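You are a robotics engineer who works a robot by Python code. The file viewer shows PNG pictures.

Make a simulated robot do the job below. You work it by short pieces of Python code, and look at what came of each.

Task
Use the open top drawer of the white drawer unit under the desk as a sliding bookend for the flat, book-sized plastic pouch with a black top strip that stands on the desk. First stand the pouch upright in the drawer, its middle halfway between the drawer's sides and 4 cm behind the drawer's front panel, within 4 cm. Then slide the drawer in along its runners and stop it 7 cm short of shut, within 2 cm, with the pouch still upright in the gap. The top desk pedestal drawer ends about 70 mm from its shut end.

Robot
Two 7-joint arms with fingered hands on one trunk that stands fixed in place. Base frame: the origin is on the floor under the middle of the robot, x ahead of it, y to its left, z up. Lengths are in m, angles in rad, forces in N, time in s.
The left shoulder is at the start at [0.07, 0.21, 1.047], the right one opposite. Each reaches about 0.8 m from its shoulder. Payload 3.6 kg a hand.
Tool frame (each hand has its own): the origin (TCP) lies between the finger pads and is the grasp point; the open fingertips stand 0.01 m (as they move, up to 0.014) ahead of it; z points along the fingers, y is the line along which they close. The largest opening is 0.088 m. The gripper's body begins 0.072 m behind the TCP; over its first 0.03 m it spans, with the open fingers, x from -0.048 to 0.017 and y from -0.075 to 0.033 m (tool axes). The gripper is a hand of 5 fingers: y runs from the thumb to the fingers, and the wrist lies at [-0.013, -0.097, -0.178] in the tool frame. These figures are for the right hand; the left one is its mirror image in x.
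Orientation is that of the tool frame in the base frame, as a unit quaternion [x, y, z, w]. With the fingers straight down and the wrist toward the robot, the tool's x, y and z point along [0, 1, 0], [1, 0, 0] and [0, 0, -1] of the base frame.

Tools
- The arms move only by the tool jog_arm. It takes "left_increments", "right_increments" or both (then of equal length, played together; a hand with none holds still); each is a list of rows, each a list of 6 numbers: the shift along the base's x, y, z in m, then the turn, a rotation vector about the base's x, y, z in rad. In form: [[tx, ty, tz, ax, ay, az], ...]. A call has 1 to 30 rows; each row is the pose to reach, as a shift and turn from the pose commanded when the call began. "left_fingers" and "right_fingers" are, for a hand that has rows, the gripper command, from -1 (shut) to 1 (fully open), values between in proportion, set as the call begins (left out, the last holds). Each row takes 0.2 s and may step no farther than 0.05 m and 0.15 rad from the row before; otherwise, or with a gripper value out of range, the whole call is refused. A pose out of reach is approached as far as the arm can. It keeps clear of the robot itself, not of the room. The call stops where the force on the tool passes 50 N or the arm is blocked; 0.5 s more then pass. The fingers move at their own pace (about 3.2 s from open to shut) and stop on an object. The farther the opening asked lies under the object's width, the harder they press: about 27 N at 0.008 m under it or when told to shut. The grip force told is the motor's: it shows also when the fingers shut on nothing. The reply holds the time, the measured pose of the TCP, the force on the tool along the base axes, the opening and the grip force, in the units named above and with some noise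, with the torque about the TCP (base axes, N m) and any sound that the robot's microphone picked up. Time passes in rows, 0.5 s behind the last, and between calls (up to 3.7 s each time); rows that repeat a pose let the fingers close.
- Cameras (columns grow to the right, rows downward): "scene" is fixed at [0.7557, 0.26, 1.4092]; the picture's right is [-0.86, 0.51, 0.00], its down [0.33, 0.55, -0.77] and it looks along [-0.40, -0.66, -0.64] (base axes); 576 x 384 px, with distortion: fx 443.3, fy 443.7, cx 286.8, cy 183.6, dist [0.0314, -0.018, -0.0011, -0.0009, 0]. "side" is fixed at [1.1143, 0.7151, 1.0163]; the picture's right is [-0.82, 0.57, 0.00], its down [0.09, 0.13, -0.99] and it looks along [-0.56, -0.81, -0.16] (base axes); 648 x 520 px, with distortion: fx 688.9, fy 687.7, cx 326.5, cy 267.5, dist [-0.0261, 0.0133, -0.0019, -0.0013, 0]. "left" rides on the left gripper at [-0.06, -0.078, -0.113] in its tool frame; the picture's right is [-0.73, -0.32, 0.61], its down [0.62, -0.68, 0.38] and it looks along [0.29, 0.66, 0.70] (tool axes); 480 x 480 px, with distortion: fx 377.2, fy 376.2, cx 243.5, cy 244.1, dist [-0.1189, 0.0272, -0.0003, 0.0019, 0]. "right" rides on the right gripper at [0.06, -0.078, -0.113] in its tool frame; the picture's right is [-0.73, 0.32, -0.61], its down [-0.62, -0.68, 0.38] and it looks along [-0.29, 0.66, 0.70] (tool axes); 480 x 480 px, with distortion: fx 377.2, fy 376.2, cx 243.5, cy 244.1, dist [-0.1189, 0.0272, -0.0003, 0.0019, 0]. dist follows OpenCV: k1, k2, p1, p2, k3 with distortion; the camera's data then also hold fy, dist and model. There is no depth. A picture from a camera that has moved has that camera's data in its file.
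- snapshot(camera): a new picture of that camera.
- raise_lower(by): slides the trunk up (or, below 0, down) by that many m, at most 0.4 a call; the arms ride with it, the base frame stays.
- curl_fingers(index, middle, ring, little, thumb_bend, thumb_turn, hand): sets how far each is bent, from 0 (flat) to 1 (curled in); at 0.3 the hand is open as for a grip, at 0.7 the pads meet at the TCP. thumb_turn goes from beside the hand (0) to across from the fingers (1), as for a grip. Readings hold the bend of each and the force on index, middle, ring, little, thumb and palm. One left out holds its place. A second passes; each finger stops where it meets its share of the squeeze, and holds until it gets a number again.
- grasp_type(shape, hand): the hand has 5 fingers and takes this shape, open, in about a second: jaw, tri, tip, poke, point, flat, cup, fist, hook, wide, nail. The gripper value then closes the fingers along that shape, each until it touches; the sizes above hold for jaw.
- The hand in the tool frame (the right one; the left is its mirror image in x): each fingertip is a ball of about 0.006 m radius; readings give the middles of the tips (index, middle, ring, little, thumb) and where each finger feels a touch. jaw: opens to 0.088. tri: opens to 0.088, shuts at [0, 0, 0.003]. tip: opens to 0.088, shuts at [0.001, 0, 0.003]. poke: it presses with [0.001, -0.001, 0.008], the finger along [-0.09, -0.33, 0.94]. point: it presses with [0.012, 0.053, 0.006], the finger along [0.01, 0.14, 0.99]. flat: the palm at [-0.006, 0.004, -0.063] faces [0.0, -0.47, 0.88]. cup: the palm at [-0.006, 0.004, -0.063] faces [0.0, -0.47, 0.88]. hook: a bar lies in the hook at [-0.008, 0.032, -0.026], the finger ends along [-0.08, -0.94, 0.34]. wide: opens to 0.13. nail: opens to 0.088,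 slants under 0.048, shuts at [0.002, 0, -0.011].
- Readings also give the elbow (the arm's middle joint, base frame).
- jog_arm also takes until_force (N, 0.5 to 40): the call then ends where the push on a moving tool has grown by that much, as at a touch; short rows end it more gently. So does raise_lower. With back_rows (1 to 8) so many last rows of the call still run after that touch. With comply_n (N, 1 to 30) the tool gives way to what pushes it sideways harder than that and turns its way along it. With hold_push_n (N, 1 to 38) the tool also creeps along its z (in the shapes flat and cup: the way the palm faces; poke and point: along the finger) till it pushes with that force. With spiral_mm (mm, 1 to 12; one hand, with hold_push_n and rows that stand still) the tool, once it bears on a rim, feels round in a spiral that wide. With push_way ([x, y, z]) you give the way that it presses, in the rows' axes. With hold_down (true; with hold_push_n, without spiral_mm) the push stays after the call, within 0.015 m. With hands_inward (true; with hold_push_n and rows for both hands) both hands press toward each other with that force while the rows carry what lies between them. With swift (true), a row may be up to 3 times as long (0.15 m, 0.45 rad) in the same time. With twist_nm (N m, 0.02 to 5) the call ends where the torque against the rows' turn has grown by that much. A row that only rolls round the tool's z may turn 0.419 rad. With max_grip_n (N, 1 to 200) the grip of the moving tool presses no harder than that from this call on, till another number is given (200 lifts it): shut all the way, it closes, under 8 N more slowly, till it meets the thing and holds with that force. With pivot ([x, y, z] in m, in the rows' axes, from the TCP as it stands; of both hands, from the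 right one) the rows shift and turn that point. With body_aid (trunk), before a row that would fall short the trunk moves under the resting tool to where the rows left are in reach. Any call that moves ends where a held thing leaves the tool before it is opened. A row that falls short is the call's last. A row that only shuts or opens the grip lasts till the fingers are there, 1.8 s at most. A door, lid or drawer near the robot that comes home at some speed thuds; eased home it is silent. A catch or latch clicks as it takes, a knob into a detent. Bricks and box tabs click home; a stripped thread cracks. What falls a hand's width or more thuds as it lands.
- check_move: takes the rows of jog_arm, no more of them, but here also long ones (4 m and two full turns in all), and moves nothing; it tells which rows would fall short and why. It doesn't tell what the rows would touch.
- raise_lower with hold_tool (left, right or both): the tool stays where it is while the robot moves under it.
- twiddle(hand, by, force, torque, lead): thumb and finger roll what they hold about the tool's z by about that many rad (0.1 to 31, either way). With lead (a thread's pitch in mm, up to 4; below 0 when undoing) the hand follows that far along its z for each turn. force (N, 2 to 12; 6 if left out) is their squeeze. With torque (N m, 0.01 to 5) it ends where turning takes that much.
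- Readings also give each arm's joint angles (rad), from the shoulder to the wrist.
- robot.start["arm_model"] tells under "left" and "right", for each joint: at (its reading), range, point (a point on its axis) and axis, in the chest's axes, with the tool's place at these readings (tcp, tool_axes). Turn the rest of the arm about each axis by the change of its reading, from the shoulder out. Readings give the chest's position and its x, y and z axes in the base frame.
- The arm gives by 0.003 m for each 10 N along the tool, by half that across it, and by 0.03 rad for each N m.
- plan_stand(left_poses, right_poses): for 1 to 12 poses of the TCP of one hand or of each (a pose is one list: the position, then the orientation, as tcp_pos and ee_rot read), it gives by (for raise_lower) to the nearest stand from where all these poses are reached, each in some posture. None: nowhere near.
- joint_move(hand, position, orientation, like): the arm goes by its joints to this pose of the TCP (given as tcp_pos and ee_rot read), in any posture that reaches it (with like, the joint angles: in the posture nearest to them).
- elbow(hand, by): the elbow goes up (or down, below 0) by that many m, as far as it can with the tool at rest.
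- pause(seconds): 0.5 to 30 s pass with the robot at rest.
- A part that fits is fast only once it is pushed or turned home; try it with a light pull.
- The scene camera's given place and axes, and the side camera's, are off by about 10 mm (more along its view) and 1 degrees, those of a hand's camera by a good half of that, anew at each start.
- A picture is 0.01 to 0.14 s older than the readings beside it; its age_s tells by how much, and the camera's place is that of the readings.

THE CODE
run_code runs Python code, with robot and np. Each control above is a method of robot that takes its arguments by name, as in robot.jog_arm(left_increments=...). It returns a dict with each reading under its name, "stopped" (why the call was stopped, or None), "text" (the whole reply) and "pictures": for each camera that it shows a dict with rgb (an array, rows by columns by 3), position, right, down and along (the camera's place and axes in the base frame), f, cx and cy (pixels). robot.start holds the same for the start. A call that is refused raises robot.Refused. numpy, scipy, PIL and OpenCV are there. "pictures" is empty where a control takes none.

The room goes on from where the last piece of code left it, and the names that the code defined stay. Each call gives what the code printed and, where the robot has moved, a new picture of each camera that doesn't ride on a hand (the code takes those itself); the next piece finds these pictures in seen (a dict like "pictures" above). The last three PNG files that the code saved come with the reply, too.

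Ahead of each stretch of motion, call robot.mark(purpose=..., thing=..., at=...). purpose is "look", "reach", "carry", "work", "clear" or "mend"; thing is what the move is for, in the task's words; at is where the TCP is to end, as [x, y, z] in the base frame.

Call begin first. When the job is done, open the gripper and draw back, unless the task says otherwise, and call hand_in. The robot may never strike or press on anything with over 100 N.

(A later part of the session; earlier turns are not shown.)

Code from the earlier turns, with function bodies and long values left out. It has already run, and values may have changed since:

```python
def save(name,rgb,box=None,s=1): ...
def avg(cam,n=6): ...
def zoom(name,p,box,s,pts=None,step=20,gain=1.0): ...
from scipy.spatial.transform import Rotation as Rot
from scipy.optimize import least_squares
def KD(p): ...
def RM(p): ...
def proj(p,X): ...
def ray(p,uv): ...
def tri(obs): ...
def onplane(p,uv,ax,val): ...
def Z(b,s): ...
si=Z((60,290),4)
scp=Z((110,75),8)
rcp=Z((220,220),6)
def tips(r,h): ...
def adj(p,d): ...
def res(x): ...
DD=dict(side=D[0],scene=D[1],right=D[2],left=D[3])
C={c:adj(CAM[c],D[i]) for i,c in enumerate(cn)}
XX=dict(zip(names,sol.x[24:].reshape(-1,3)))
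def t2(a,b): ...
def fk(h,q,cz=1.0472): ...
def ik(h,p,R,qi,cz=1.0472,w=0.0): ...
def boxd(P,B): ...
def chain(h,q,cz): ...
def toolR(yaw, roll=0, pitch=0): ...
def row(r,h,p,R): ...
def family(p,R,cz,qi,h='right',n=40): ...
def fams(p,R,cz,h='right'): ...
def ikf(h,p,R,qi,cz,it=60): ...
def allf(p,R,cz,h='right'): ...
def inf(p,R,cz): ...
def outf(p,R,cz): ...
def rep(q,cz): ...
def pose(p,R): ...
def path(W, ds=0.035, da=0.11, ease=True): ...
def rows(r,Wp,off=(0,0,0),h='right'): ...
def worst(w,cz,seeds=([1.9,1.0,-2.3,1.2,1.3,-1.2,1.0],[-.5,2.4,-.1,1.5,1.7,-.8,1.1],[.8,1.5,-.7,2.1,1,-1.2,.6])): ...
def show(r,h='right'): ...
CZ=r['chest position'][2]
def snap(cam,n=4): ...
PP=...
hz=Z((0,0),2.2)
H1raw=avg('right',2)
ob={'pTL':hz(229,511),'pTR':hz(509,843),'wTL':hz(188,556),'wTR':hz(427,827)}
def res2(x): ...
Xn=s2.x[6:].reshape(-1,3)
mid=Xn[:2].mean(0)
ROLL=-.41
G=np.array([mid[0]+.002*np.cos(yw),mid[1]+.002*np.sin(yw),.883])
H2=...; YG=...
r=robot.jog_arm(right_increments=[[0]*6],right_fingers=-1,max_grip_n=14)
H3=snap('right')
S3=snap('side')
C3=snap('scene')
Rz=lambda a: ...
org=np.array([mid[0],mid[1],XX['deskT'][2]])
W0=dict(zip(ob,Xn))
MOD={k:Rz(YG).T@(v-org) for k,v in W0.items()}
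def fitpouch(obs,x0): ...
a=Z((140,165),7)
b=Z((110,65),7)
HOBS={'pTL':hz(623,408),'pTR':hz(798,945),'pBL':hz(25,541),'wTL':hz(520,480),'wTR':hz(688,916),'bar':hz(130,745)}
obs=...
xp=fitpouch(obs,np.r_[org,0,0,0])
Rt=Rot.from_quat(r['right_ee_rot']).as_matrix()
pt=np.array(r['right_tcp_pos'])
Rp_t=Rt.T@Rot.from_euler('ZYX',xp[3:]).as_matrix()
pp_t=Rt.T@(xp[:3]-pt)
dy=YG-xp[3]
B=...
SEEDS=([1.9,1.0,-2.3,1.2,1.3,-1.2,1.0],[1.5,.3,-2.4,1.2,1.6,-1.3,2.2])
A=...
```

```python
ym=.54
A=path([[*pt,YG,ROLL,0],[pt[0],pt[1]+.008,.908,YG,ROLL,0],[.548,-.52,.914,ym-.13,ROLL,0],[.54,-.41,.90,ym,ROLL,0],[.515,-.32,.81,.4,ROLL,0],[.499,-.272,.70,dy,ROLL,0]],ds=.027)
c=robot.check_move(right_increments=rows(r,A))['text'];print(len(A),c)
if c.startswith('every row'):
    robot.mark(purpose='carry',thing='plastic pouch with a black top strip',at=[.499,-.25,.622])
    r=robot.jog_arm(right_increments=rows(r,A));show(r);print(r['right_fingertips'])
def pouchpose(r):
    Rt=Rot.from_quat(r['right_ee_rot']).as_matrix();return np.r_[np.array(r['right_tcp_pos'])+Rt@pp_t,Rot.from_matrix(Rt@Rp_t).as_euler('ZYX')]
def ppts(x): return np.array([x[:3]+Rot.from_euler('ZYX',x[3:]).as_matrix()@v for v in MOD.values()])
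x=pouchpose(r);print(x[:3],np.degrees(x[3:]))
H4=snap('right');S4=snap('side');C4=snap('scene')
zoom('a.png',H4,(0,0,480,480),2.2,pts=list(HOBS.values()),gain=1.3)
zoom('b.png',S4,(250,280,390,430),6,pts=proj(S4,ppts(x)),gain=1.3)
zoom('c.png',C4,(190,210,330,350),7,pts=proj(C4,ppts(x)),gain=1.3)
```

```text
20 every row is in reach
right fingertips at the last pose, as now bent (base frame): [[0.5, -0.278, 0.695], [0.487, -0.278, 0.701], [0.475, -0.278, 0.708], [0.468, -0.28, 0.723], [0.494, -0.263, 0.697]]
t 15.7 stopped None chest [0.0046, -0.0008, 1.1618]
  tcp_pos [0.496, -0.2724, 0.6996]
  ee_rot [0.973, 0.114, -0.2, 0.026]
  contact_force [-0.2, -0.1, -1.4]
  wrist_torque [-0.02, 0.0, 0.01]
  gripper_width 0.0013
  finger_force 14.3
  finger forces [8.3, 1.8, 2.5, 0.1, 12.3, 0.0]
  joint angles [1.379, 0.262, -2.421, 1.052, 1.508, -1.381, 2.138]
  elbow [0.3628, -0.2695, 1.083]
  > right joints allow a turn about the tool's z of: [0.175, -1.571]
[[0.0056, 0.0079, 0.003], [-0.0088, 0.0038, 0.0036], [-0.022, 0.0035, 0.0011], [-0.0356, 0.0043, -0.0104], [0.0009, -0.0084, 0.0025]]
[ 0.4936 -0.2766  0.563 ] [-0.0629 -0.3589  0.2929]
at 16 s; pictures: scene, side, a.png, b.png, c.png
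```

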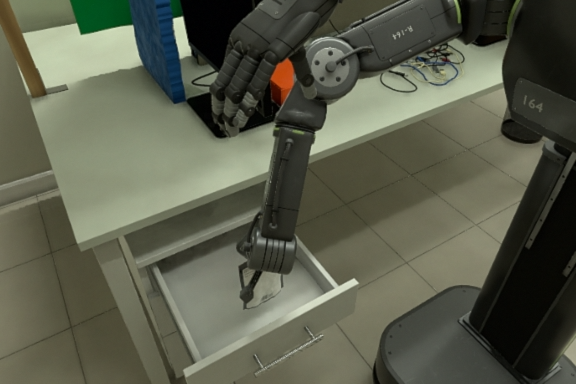

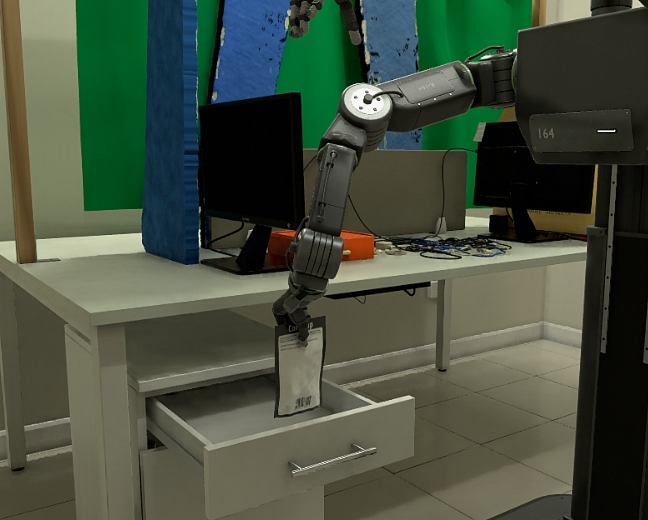

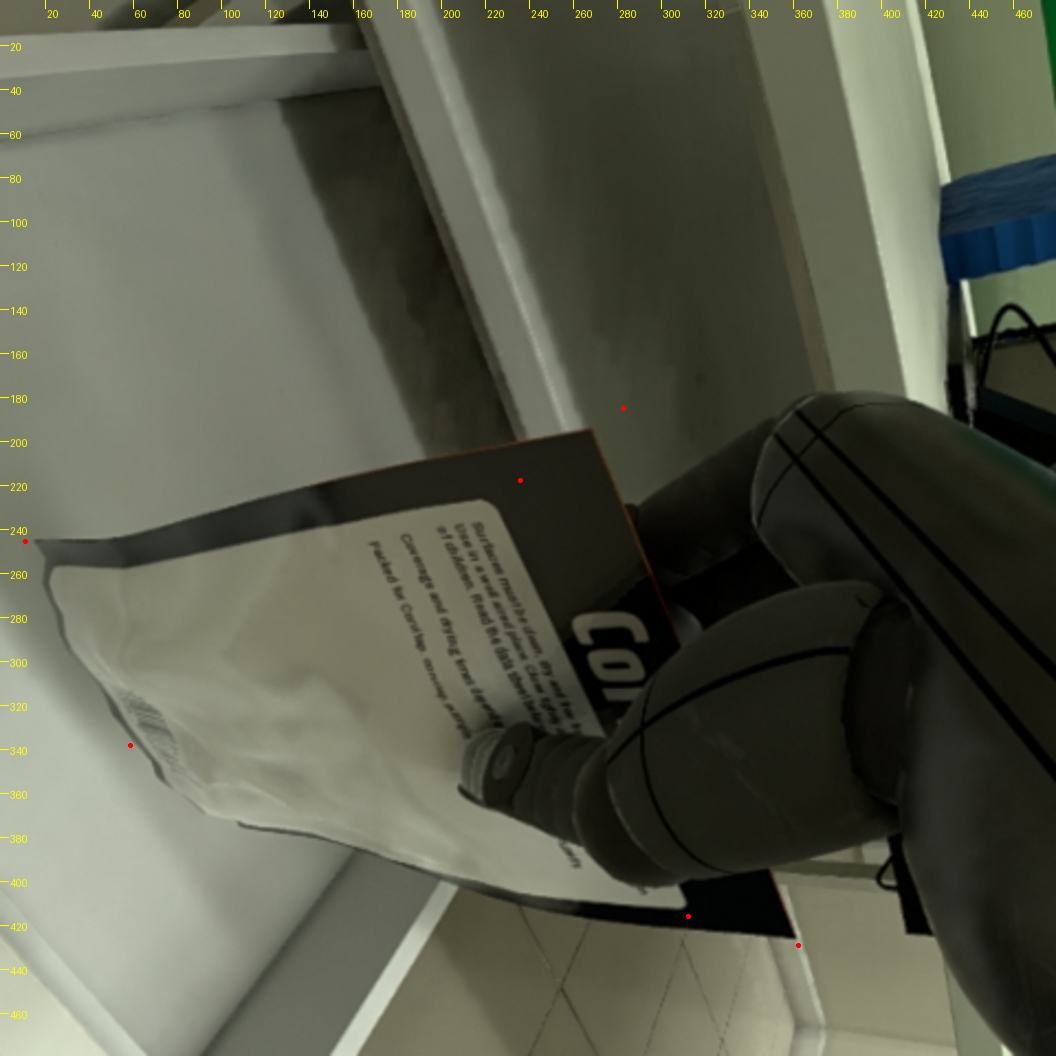

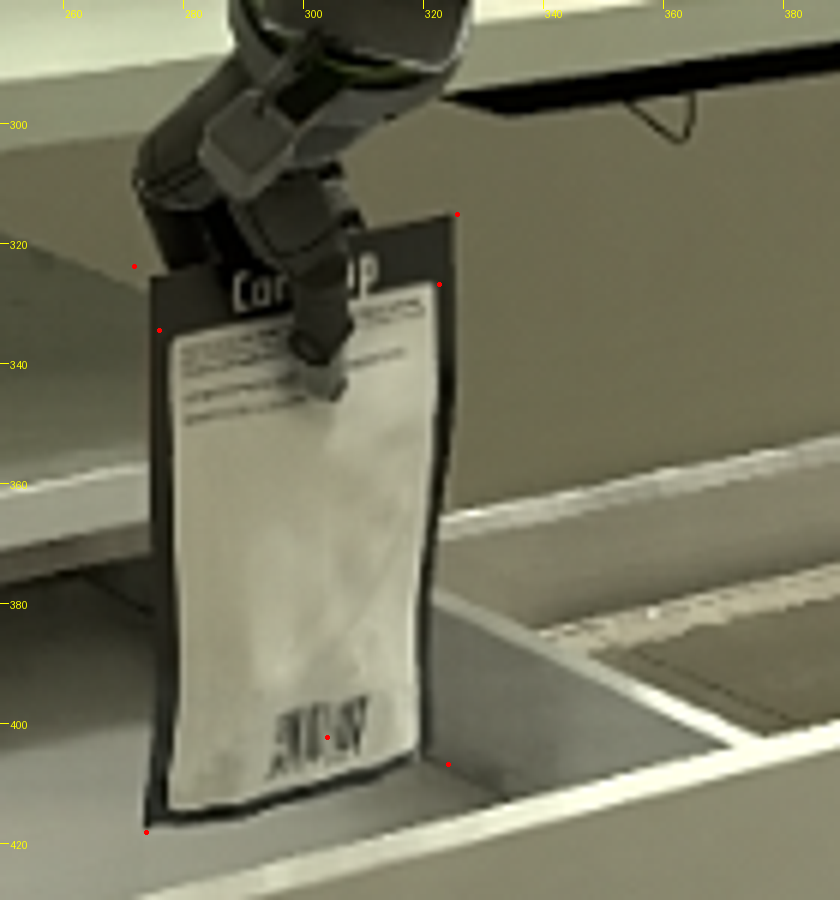

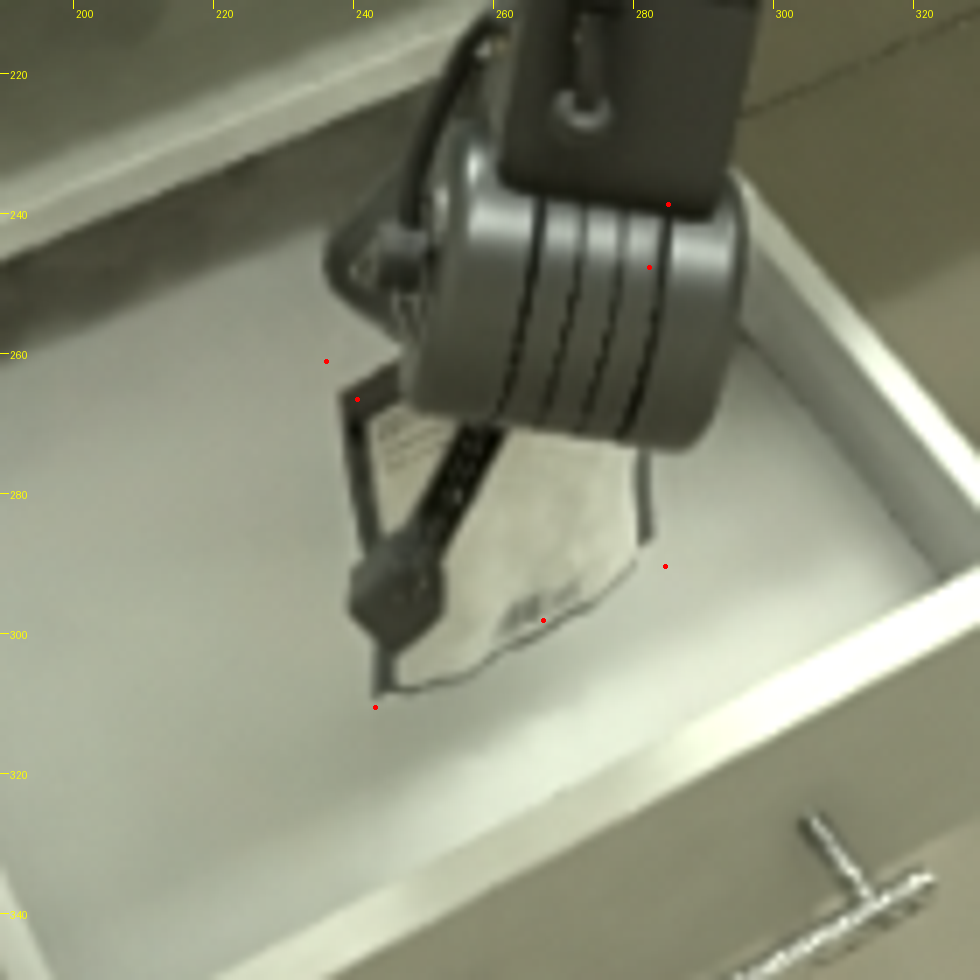

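```python
a=Z((250,280),6);b=Z((190,210),7)
HOBS={'pTL':hz(593,429),'pTR':hz(797,938),'pBL':hz(33,539),'pBR':hz(238,825),'wTL':hz(494,497),'wTR':hz(689,909),'bar':hz(148,725)}
obs=[(H4,k,uv,2.5) for k,uv in HOBS.items()]+[(S4,k,a(*u),.7) for k,u in dict(pTL=(149,277),pTR=(455,213),pBL=(144,829),pBR=(432,757),wTL=(171,338),wTR=(437,280),bar=(322,733)).items()]+[(C4,k,b(*u),.7) for k,u in dict(pTL=(337,392),pBL=(373,699),pBR=(655,541),wTL=(366,418),bar=(541,604)).items()]
xp=fitpouch(obs,x)
print('hand only');fitpouch(obs[:7],x)
print('fixed only');fitpouch(obs[7:],x)
print('inner wall top edge',[onplane(H4,hz(*u),2,.547) for u in [(2,898),(75,985),(145,1054)]])
print('panel top inner edge',[onplane(H4,hz(*u),2,.574) for u in [(2,940),(105,1054)]])
print('floor M',[onplane(H4,hz(*u),0,.331) for u in [(355,853),(205,1054)]])
print('floor P',[onplane(H4,hz(*u),0,.663) for u in [(2,137),(275,100)]])
print('side M top',[onplane(H4,hz(*u),0,.331) for u in [(445,883),(330,1054)]])
print('ped edge',[onplane(H4,hz(*u),2,.598) for u in [(418,2),(568,432)]],[onplane(H4,hz(*u),2,.577) for u in [(365,2),(525,440)]])
print('2nd drawer front',onplane(C['si'],si(332,657),0,.706),onplane(C['si'],si(320,645),0,.706),onplane(C['si'],si(1055,800),0,.288))
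zoom('a.png',H4,(0,380,120,480),8,gain=1.2)
zoom('b.png',H4,(0,230,150,400),6,gain=1.3)
zoom('c.png',S4,(125,370,215,490),8,gain=1.5)
```

```text
pouch [ 0.4935 -0.282   0.5637] yaw,side,lean [ 3.9265  0.4716 -3.296 ] res [ 0.2  0.2 -0.1  0.1  0.7  0.8  0.5 -0.3 -0.3  0.4 -0.6  0.   1.8  2.1 -0.6 -0.6  0.1 -0.2 -0.   0.2 -0.  -1.4 -0.4 -0.1 -0.   0.5 -0.2  0.1 -0.1 -0.9 -0.1
  0.9 -0.8  0.7 -0.2  0.4 -0.4  1.3]
hand only
pouch [ 0.4954 -0.2812  0.5643] yaw,side,lean [ 4.2653  0.114  -3.3444] res [ 0.5 -0.3 -0.1  0.2 -0.3  0.  -0.  -0.8 -0.4 -0.  -0.6  0.   1.1  1.6]
fixed only
pouch [ 0.4924 -0.2833  0.5632] yaw,side,lean [ 3.9318  0.6705 -3.6005] res [-0.3 -0.1  0.2 -0.1  0.2  0.1  0.1 -1.7 -0.2  0.3  0.1  0.6  0.   0.   0.2 -0.9  0.2  0.1 -0.6 -0.1  0.1  0.3 -0.2  0.6]
inner wall top edge [array([ 0.4694, -0.2274,  0.547 ]), array([ 0.4346, -0.2268,  0.547 ]), array([ 0.4002, -0.2282,  0.547 ])]
panel top inner edge [array([ 0.4745, -0.2158,  0.574 ]), array([ 0.431 , -0.2156,  0.574 ])]
floor M [array([ 0.331 , -0.3643,  0.489 ]), array([ 0.331 , -0.2569,  0.4878])]
floor P [array([ 0.663 , -0.3768,  0.4968]), array([ 0.663 , -0.5365,  0.4874])]
side M top [array([ 0.331 , -0.3555,  0.5493]), array([ 0.331 , -0.273 ,  0.5453])]
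ped edge [array([ 0.6625, -0.5089,  0.598 ]), array([ 0.4709, -0.5042,  0.598 ])] [array([ 0.6716, -0.5048,  0.577 ]), array([ 0.4726, -0.4998,  0.577 ])]
2nd drawer front [ 0.706  -0.5017  0.4539] [ 0.706  -0.5184  0.4538] [ 0.288 -0.504  0.26 ]
at 16 s; pictures: a.png, b.png, c.png
```

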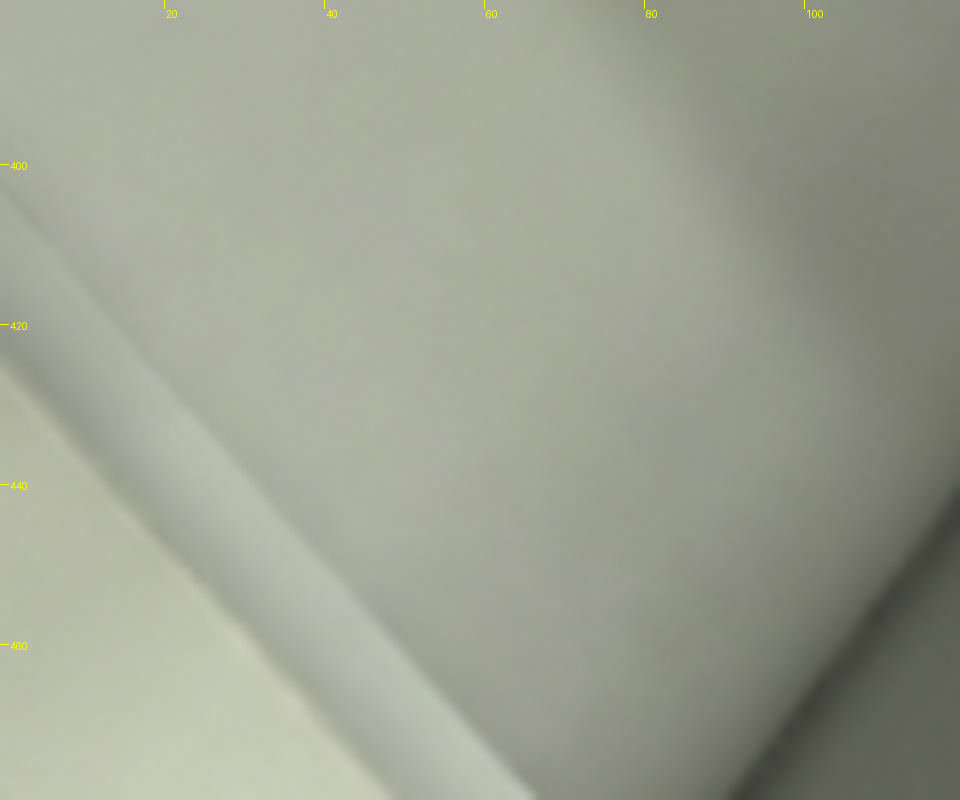

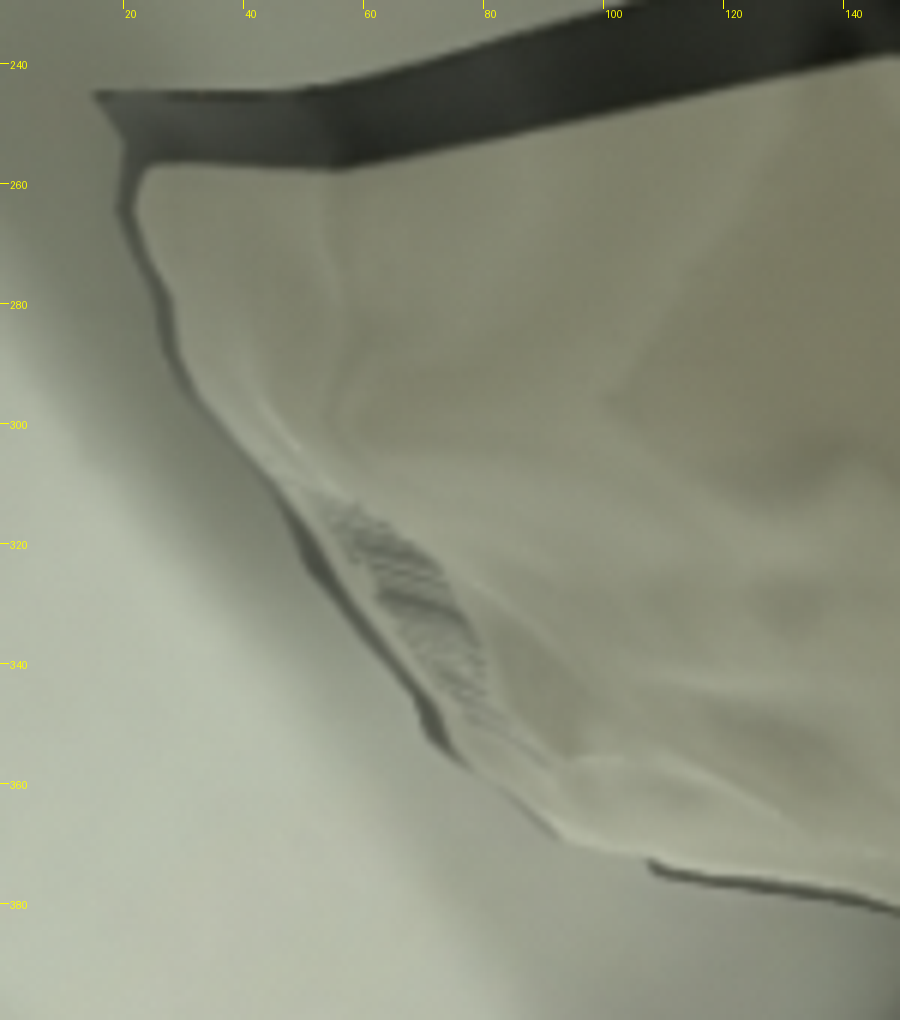

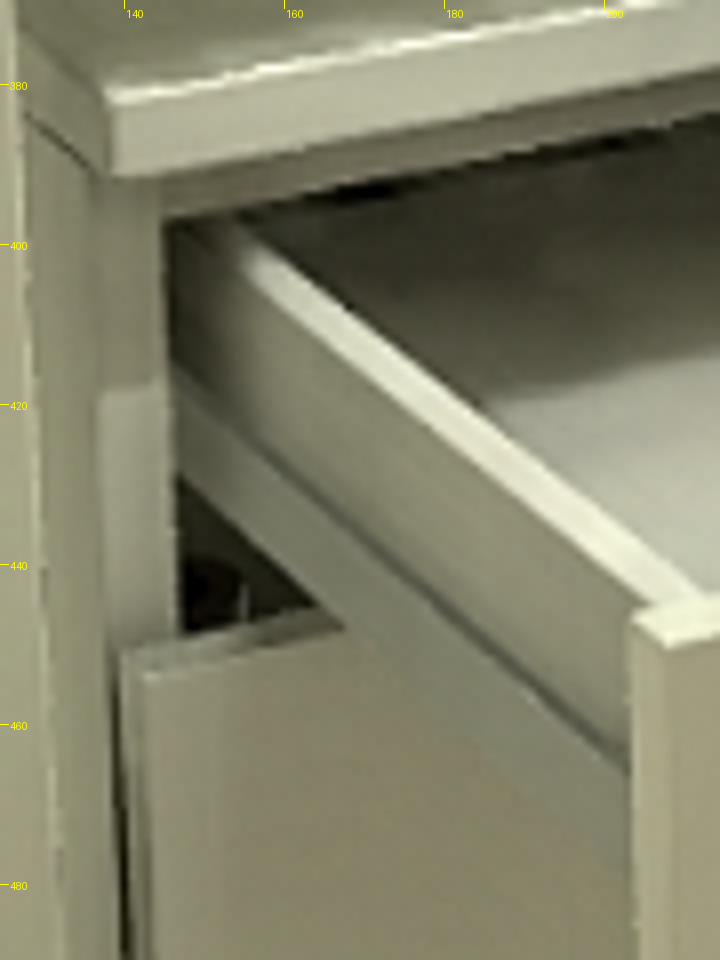

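```python
def loc(P,x): return Rot.from_euler('ZYX',x[3:]).as_matrix().T@(P-x[:3])
x0=np.r_[org,YG,0,0]
print('base rim rc',[loc(onplane(C['rc'],rcp(*u),2,org[2]),x0).round(3) for u in [(245,535),(212,600),(192,700),(175,820),(180,910),(197,960)]])
print('base rim sc',[loc(onplane(C['sc'],scp(*u),2,org[2]),x0).round(3) for u in [(365,775),(450,757),(535,715),(620,672),(661,627)]])
for nm,Hc,xx,us in (('H1',adj(H1raw,DD['right']),x0,[(20,735),(60,775),(100,795)]),('H2',H2,x0,[(60,715),(120,780),(170,822)]),('H4',H4,xp,[(103,685),(140,740),(190,805)])):
    for u in us:
        o,d=ray(Hc,hz(*u));o=loc(o,xx);d=Rot.from_euler('ZYX',xx[3:]).as_matrix().T@d
        print(nm,[(o+d*(z-o[2])/d[2]).round(3) for z in (0,.03,.06)])
Rt=Rot.from_quat(r['right_ee_rot']).as_matrix();pt=np.array(r['right_tcp_pos'])
xp[3:]=np.radians([4.0,.3,-3.35])
Rp_t=Rt.T@Rot.from_euler('ZYX',xp[3:]).as_matrix();pp_t=Rt.T@(xp[:3]-pt)
def prow(r,w):
    Rp=Rot.from_euler('ZYX',w[3:]).as_matrix();R=Rp@Rp_t.T;return row(r,'right',w[:3]-R@pp_t,R)
Wp=path([xp,[.496,-.262,.535,0,0,0],[.497,-.2545,.498,0,0,0]],ds=.014,da=.04)
print(np.array([prow(r,w) for w in Wp]))
print(robot.check_move(right_increments=[prow(r,w) for w in np.vstack([Wp,[.497,-.2545,.48,0,0,0]])])['text'])
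```

```text
base rim rc [array([ 0.05 , -0.001,  0.   ]), array([0.03 , 0.006, 0.   ]), array([0.004, 0.009, 0.   ]), array([-0.025,  0.009,  0.   ]), array([-0.044,  0.005,  0.   ]), array([-0.054, -0.001,  0.   ])]
base rim sc [array([ 0.051, -0.003,  0.   ]), array([0.029, 0.008, 0.   ]), array([-0.   ,  0.009,  0.   ]), array([-0.031,  0.01 ,  0.   ]), array([-0.053,  0.001,  0.   ])]
H1 [array([-0.007,  0.009,  0.   ]), array([0.004, 0.017, 0.03 ]), array([0.016, 0.024, 0.06 ])]
H1 [array([-0.028,  0.01 ,  0.   ]), array([-0.014,  0.018,  0.03 ]), array([-0.001,  0.025,  0.06 ])]
H1 [array([-0.045,  0.007,  0.   ]), array([-0.03 ,  0.015,  0.03 ]), array([-0.014,  0.022,  0.06 ])]
H2 [array([0.014, 0.007, 0.   ]), array([0.027, 0.016, 0.03 ]), array([0.039, 0.025, 0.06 ])]
H2 [array([-0.012,  0.01 ,  0.   ]), array([0.005, 0.019, 0.03 ]), array([0.021, 0.027, 0.06 ])]
H2 [array([-0.033,  0.01 ,  0.   ]), array([-0.014,  0.019,  0.03 ]), array([0.005, 0.027, 0.06 ])]
H4 [array([0.01 , 0.006, 0.   ]), array([0.021, 0.016, 0.03 ]), array([0.032, 0.027, 0.06 ])]
H4 [array([-0.01 ,  0.007,  0.   ]), array([0.004, 0.018, 0.03 ]), array([0.018, 0.028, 0.06 ])]
H4 [array([-0.036,  0.007,  0.   ]), array([-0.019,  0.018,  0.03 ]), array([-0.002,  0.029,  0.06 ])]
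[[ 0.0004  0.0016 -0.0029  0.0098 -0.0002 -0.0117]
 [ 0.0012  0.0046 -0.0093  0.0296 -0.0011 -0.0354]
 [ 0.0019  0.0086 -0.0191  0.0513 -0.0026 -0.0612]
 [ 0.0025  0.0122 -0.0296  0.0586 -0.0032 -0.0699]
 [ 0.0029  0.0156 -0.0407  0.0586 -0.0032 -0.0699]
 [ 0.0032  0.0182 -0.0525  0.0586 -0.0032 -0.0699]
 [ 0.0034  0.0192 -0.0612  0.0586 -0.0032 -0.0699]
 [ 0.0034  0.0193 -0.0654  0.0586 -0.0032 -0.0699]]
every row is in reach
right fingertips at the last pose, as now bent (base frame): [[0.504, -0.258, 0.611], [0.491, -0.257, 0.617], [0.479, -0.257, 0.624], [0.471, -0.261, 0.639], [0.498, -0.243, 0.614]]
at 16 s; pictures: scene, side
```

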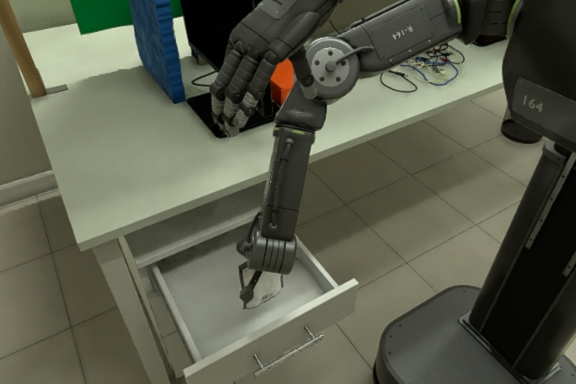

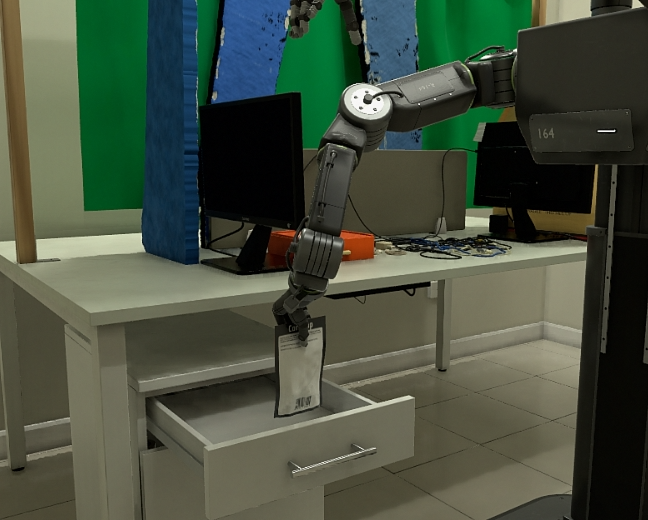

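```python
robot.mark(purpose='carry',thing='plastic pouch with a black top strip',at=[.499,-.253,.624])
r=robot.jog_arm(right_increments=[prow(r,w) for w in Wp]);show(r)
x=pouchpose(r);print(x[:3],np.degrees(x[3:]))
H5=snap('right');S5=snap('side');C5=snap('scene')
zoom('a.png',H5,(0,0,480,480),2.2,pts=list(HOBS.values()),gain=1.3)
zoom('b.png',S5,(250,310,390,460),6,pts=proj(S5,ppts(x)),gain=1.3)
zoom('c.png',C5,(190,230,330,370),7,pts=proj(C5,ppts(x)),gain=1.3)
```

```text
t 18.8 stopped None chest [0.0045, -0.0006, 1.1618]
  tcp_pos [0.4983, -0.2516, 0.6339]
  ee_rot [0.976, 0.085, -0.2, -0.007]
  contact_force [0.5, -1.3, -0.4]
  wrist_torque [-0.01, -0.01, -0.02]
  gripper_width 0.0012
  finger_force 14.3
  finger forces [8.6, 2.4, 2.7, 0.0, 13.0, 0.0]
  joint angles [1.124, 0.112, -2.334, 0.593, 1.546, -1.333, 1.983]
  elbow [0.3366, -0.2266, 1.0102]
  > right joints allow a turn about the tool's z of: [0.0, -1.396]
[ 0.4948 -0.2538  0.4977] [-0.0103  0.4706 -0.3185]
at 19 s; pictures: scene, side, a.png, b.png, c.png
```

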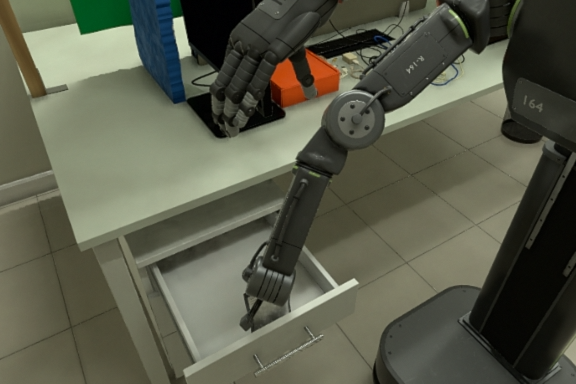

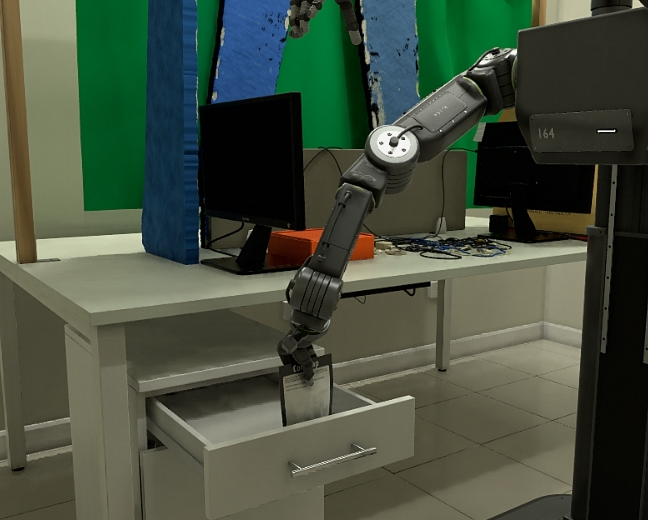

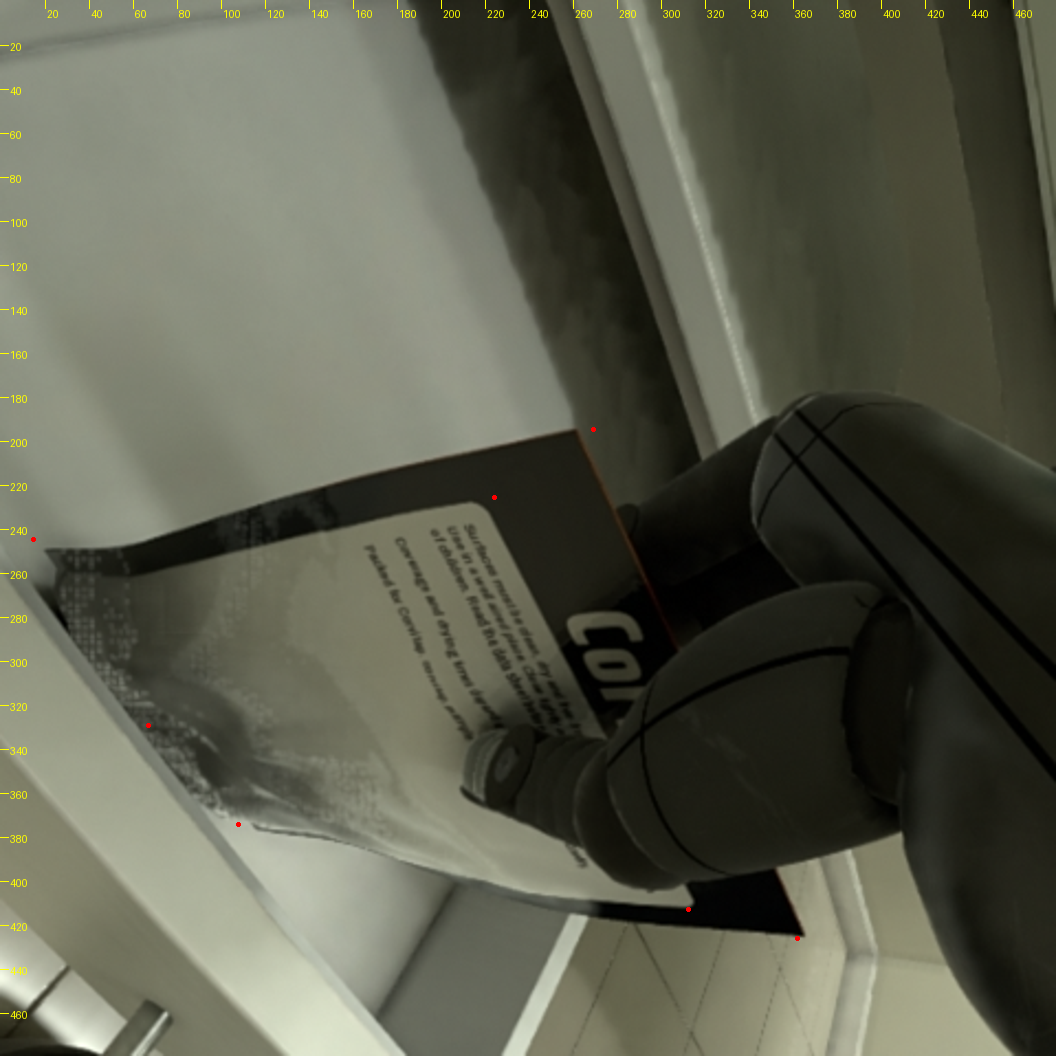

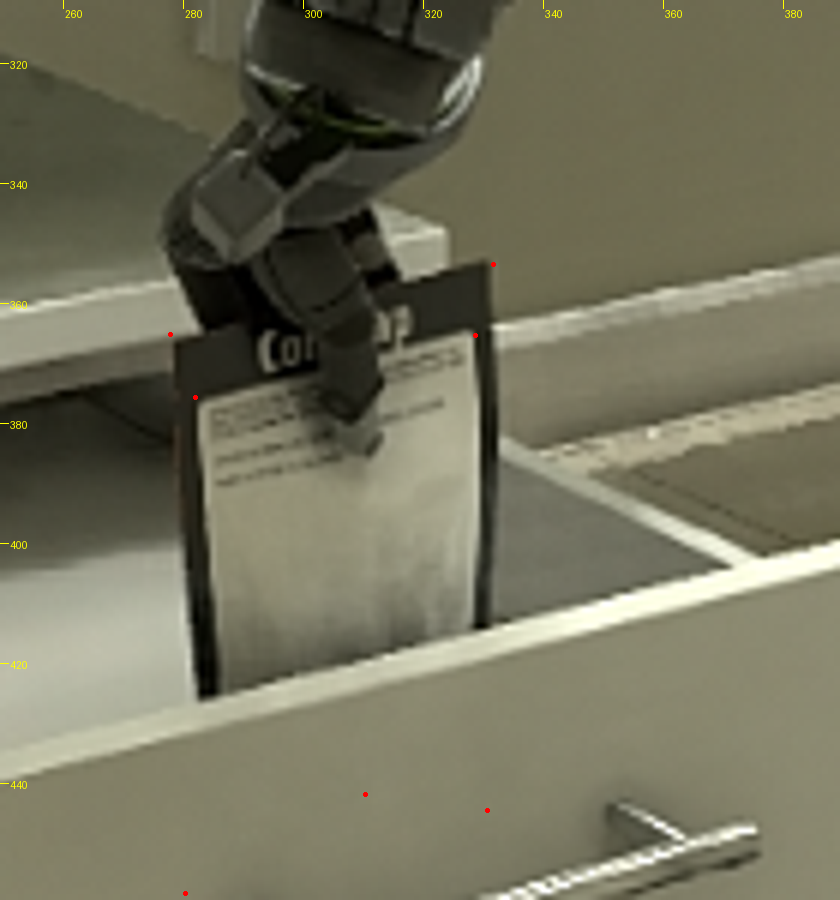

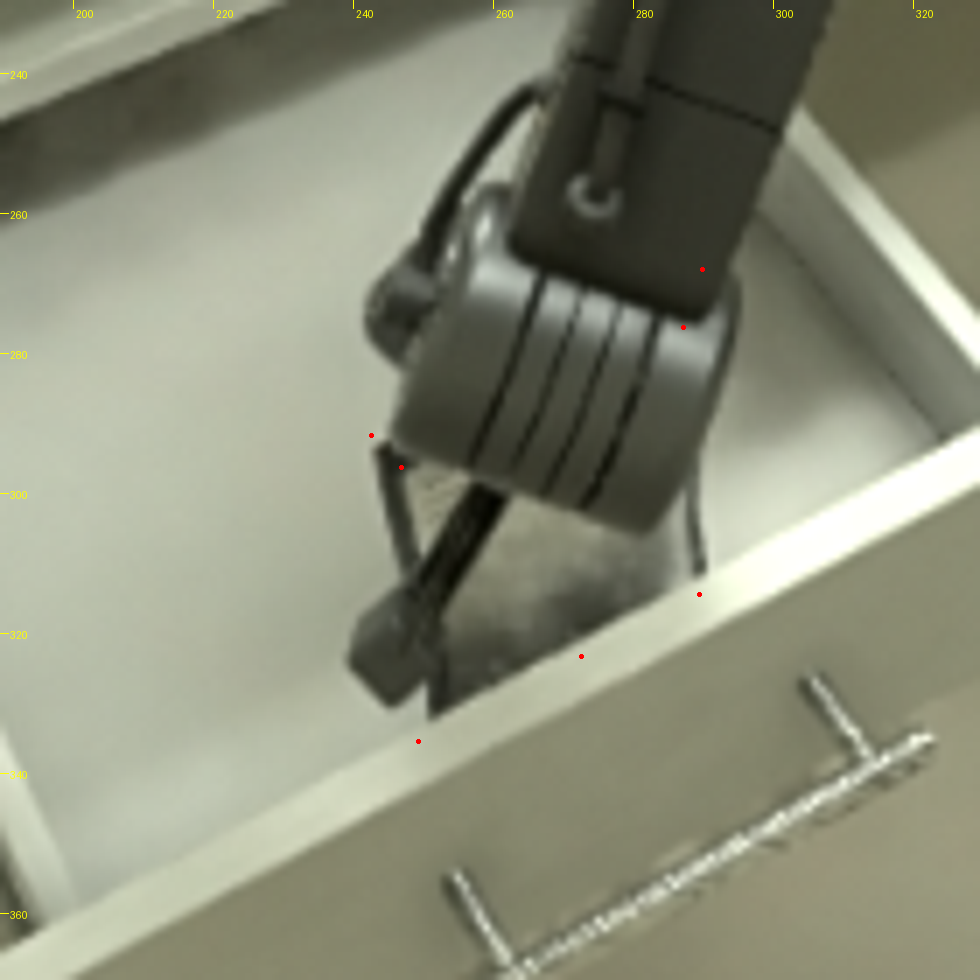

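```python
a=Z((250,310),6)
HOBS={'pTL':hz(577,429),'pTR':hz(805,937),'pBL':hz(44,549),'pBR':hz(252,826),'wTL':hz(482,499),'wTR':hz(695,906)}
obs=[(H5,k,uv,2.5) for k,uv in HOBS.items()]+[(S5,k,a(*u),.7) for k,u in dict(pTL=(173,341),pTR=(489,261),wTL=(197,403),wTR=(474,329)).items()]
xh=fitpouch(obs[:6],x);xp=fitpouch(obs,x)
Rt=Rot.from_quat(r['right_ee_rot']).as_matrix();pt=np.array(r['right_tcp_pos'])
Rp_t=Rt.T@Rot.from_euler('ZYX',xp[3:]).as_matrix();pp_t=Rt.T@(xp[:3]-pt)
tg=np.array([.4965,-.2545,.493,0,0,0])
Wp=np.vstack([xp+(tg-xp)*s for s in (.33,.67,1)]+[tg-[0,0,.0015*k,0,0,0] for k in range(1,10)])
c=robot.check_move(right_increments=[prow(r,w) for w in Wp])['text'];print(c)
if c.startswith('every row') and abs(np.degrees(xp[3:])).max()<4 and abs(np.degrees(xp[3:]-xh[3:])).max()<1:
    robot.mark(purpose='carry',thing='plastic pouch with a black top strip',at=[.499,-.253,.624])
    r=robot.jog_arm(right_increments=[prow(r,w) for w in Wp],until_force=2.0);show(r)
    x=pouchpose(r);print(x[:3],np.degrees(x[3:]))
    H6=snap('right');S6=snap('side');C6=snap('scene')
    zoom('a.png',H6,(0,0,480,480),2.2,pts=list(HOBS.values()),gain=1.3)
    zoom('b.png',S6,(250,310,390,460),6,pts=proj(S6,ppts(x)),gain=1.3)
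```

```text
pouch [ 0.4935 -0.2541  0.4984] yaw,side,lean [ 0.9964  1.8028 -0.9984] res [ 0.4 -0.2 -0.  -0.1 -0.1  0.4  0.4 -0.3 -0.2  0.  -0.4  0.3]
pouch [ 0.4933 -0.2541  0.4985] yaw,side,lean [ 1.1266  1.7744 -1.0541] res [ 0.4  0.3  0.   0.1 -0.1  0.5  0.5 -0.3 -0.2  0.5 -0.4  0.5 -1.1 -0.1 -0.2 -0.2 -0.5 -0.2 -0.6  0.7]
every row is in reach
right fingertips at the last pose, as now bent (base frame): [[0.503, -0.261, 0.61], [0.489, -0.26, 0.616], [0.477, -0.26, 0.623], [0.469, -0.263, 0.637], [0.496, -0.246, 0.613]]
t 21.0 stopped stopped in row 9 (right hand): the force on the tool changed by as much as was asked; the commanded pose now lies on the row's line, as far along as the tool got chest [0.0046, -0.0007, 1.1618]
  tcp_pos [0.4977, -0.2544, 0.6249]
  ee_rot [0.979, 0.078, -0.185, -0.018]
  contact_force [-0.2, 1.0, -1.3]
  wrist_torque [-0.01, -0.06, 0.01]
  gripper_width 0.0012
  finger_force 14.2
  finger forces [8.6, 2.1, 2.5, 0.1, 12.5, 0.0]
  joint angles [1.108, 0.129, -2.321, 0.597, 1.536, -1.293, 2.007]
  elbow [0.3341, -0.2289, 1.0076]
  > right joints allow a turn about the tool's z of: [0.0, -1.396]
  > stopped in row 9 (right hand): the force on the tool changed by as much as was asked; the commanded pose now lies on the row's line, as far along as the tool got
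[ 0.4966 -0.254   0.4894] [0.0694 0.1272 0.1432]
at 21 s; pictures: scene, side, a.png, b.png
```

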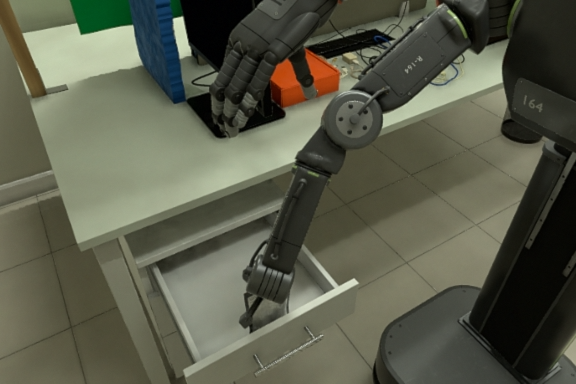

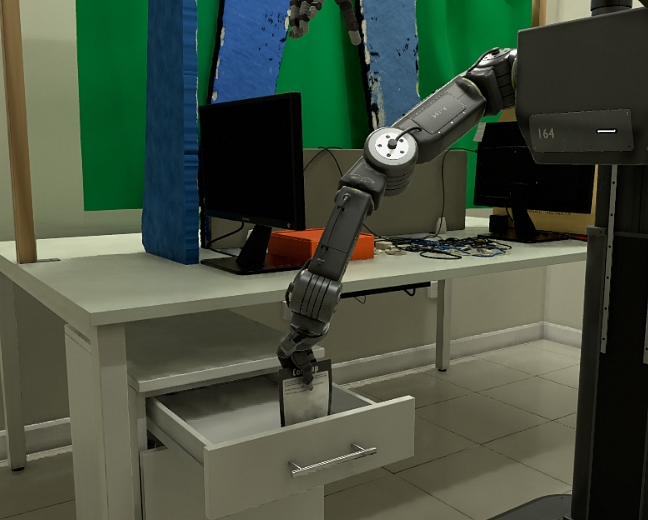

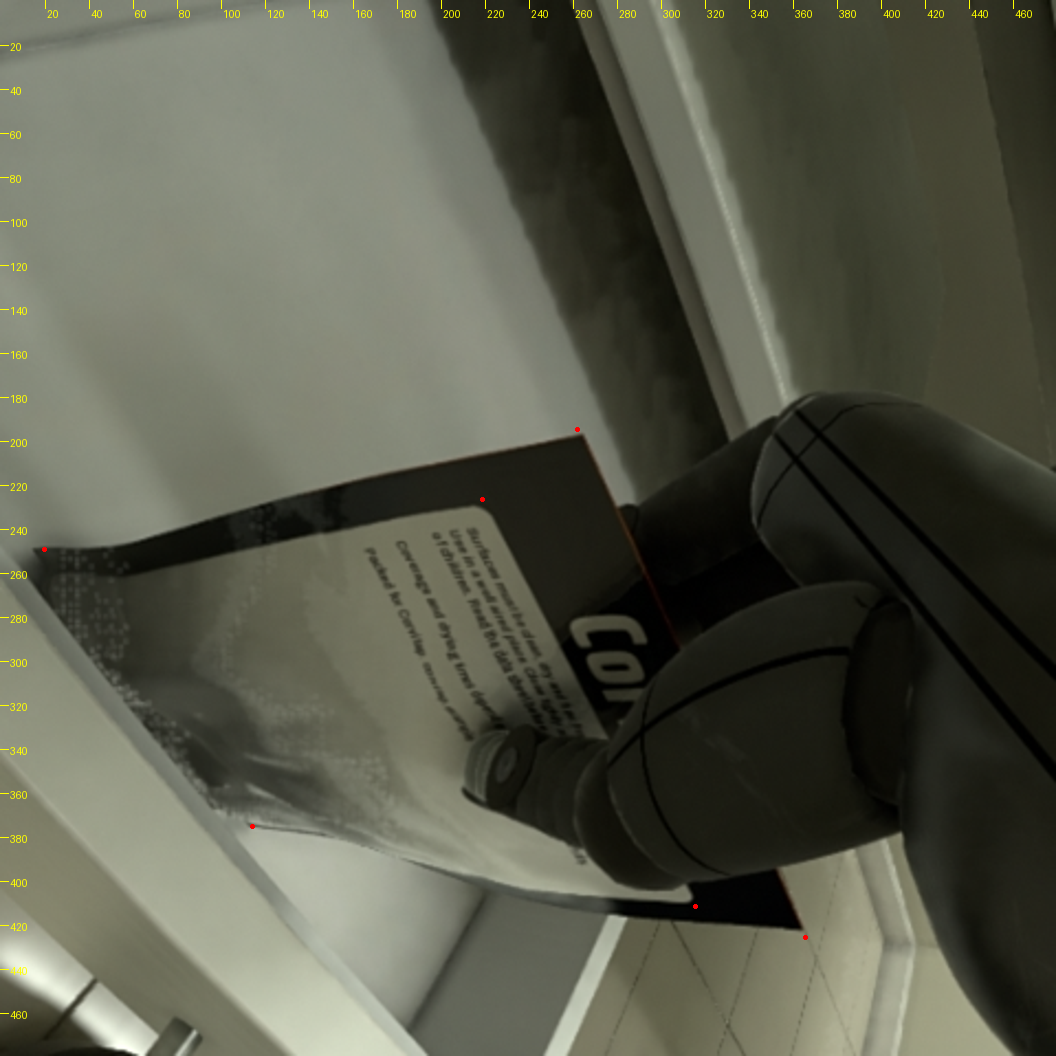

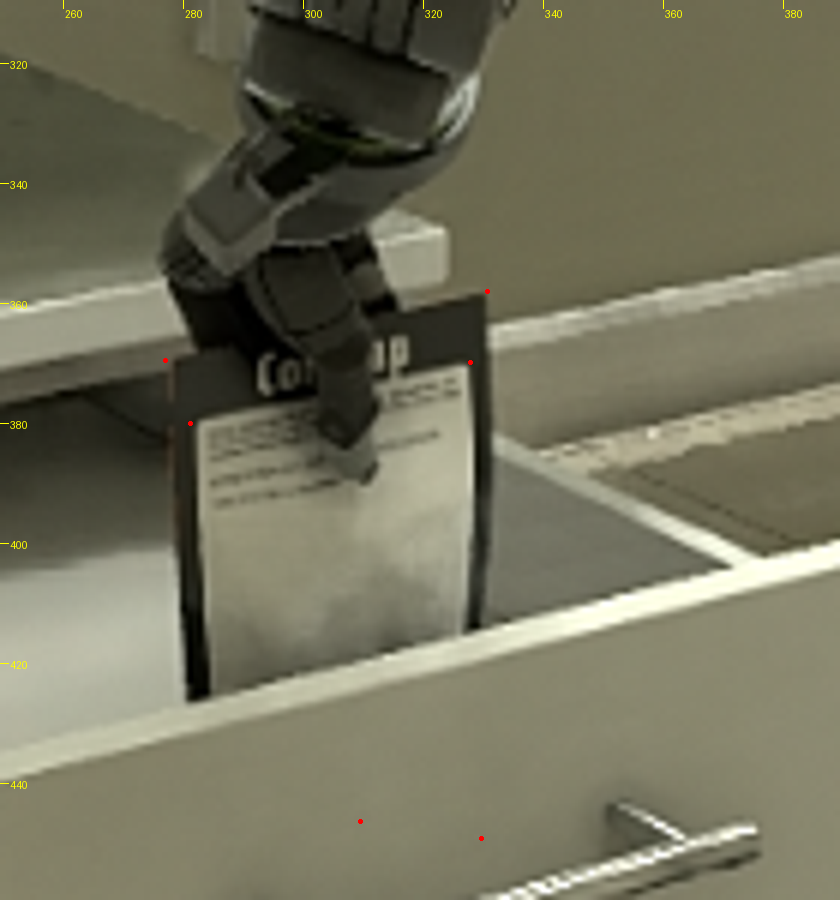

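```python
robot.mark(purpose='clear',thing='plastic pouch with a black top strip',at=[.498,-.254,.624])
r=robot.jog_arm(right_increments=[[0,0,0,0,0,0]],right_fingers=.35);show(r)
H7=snap('right');S7=snap('side');C7=snap('scene')
zoom('a.png',H7,(0,0,480,480),2.2,pts=list(HOBS.values()),gain=1.3)
zoom('b.png',S7,(250,310,390,460),6,pts=proj(S7,ppts(x)),gain=1.3)
print(r['right_fingertips'],r['right_bend'])
```

```text
t 22.6 stopped None chest [0.0045, -0.0006, 1.1618]
  tcp_pos [0.4976, -0.2528, 0.6239]
  ee_rot [0.979, 0.078, -0.185, -0.018]
  contact_force [-0.2, -0.5, -0.8]
  wrist_torque [0.0, 0.02, 0.03]
  gripper_width 0.0612
  finger_force 0.1
  finger forces [0.0, 0.1, 0.1, 0.0, 0.0, 0.1]
  joint angles [1.103, 0.124, -2.32, 0.579, 1.538, -1.293, 1.998]
  elbow [0.335, -0.2261, 1.0081]
  > right joints allow a turn about the tool's z of: [0.0, -1.396]
[[0.0052, 0.0344, 0.0032], [-0.0093, 0.0358, 0.0027], [-0.0231, 0.0353, 0.0009], [-0.0364, 0.0372, -0.0111], [-0.0006, -0.0374, 0.0034]] [0.43, 0.43, 0.44, 0.43, 0.42, 0.99]
at 23 s; pictures: scene, side, a.png, b.png
```

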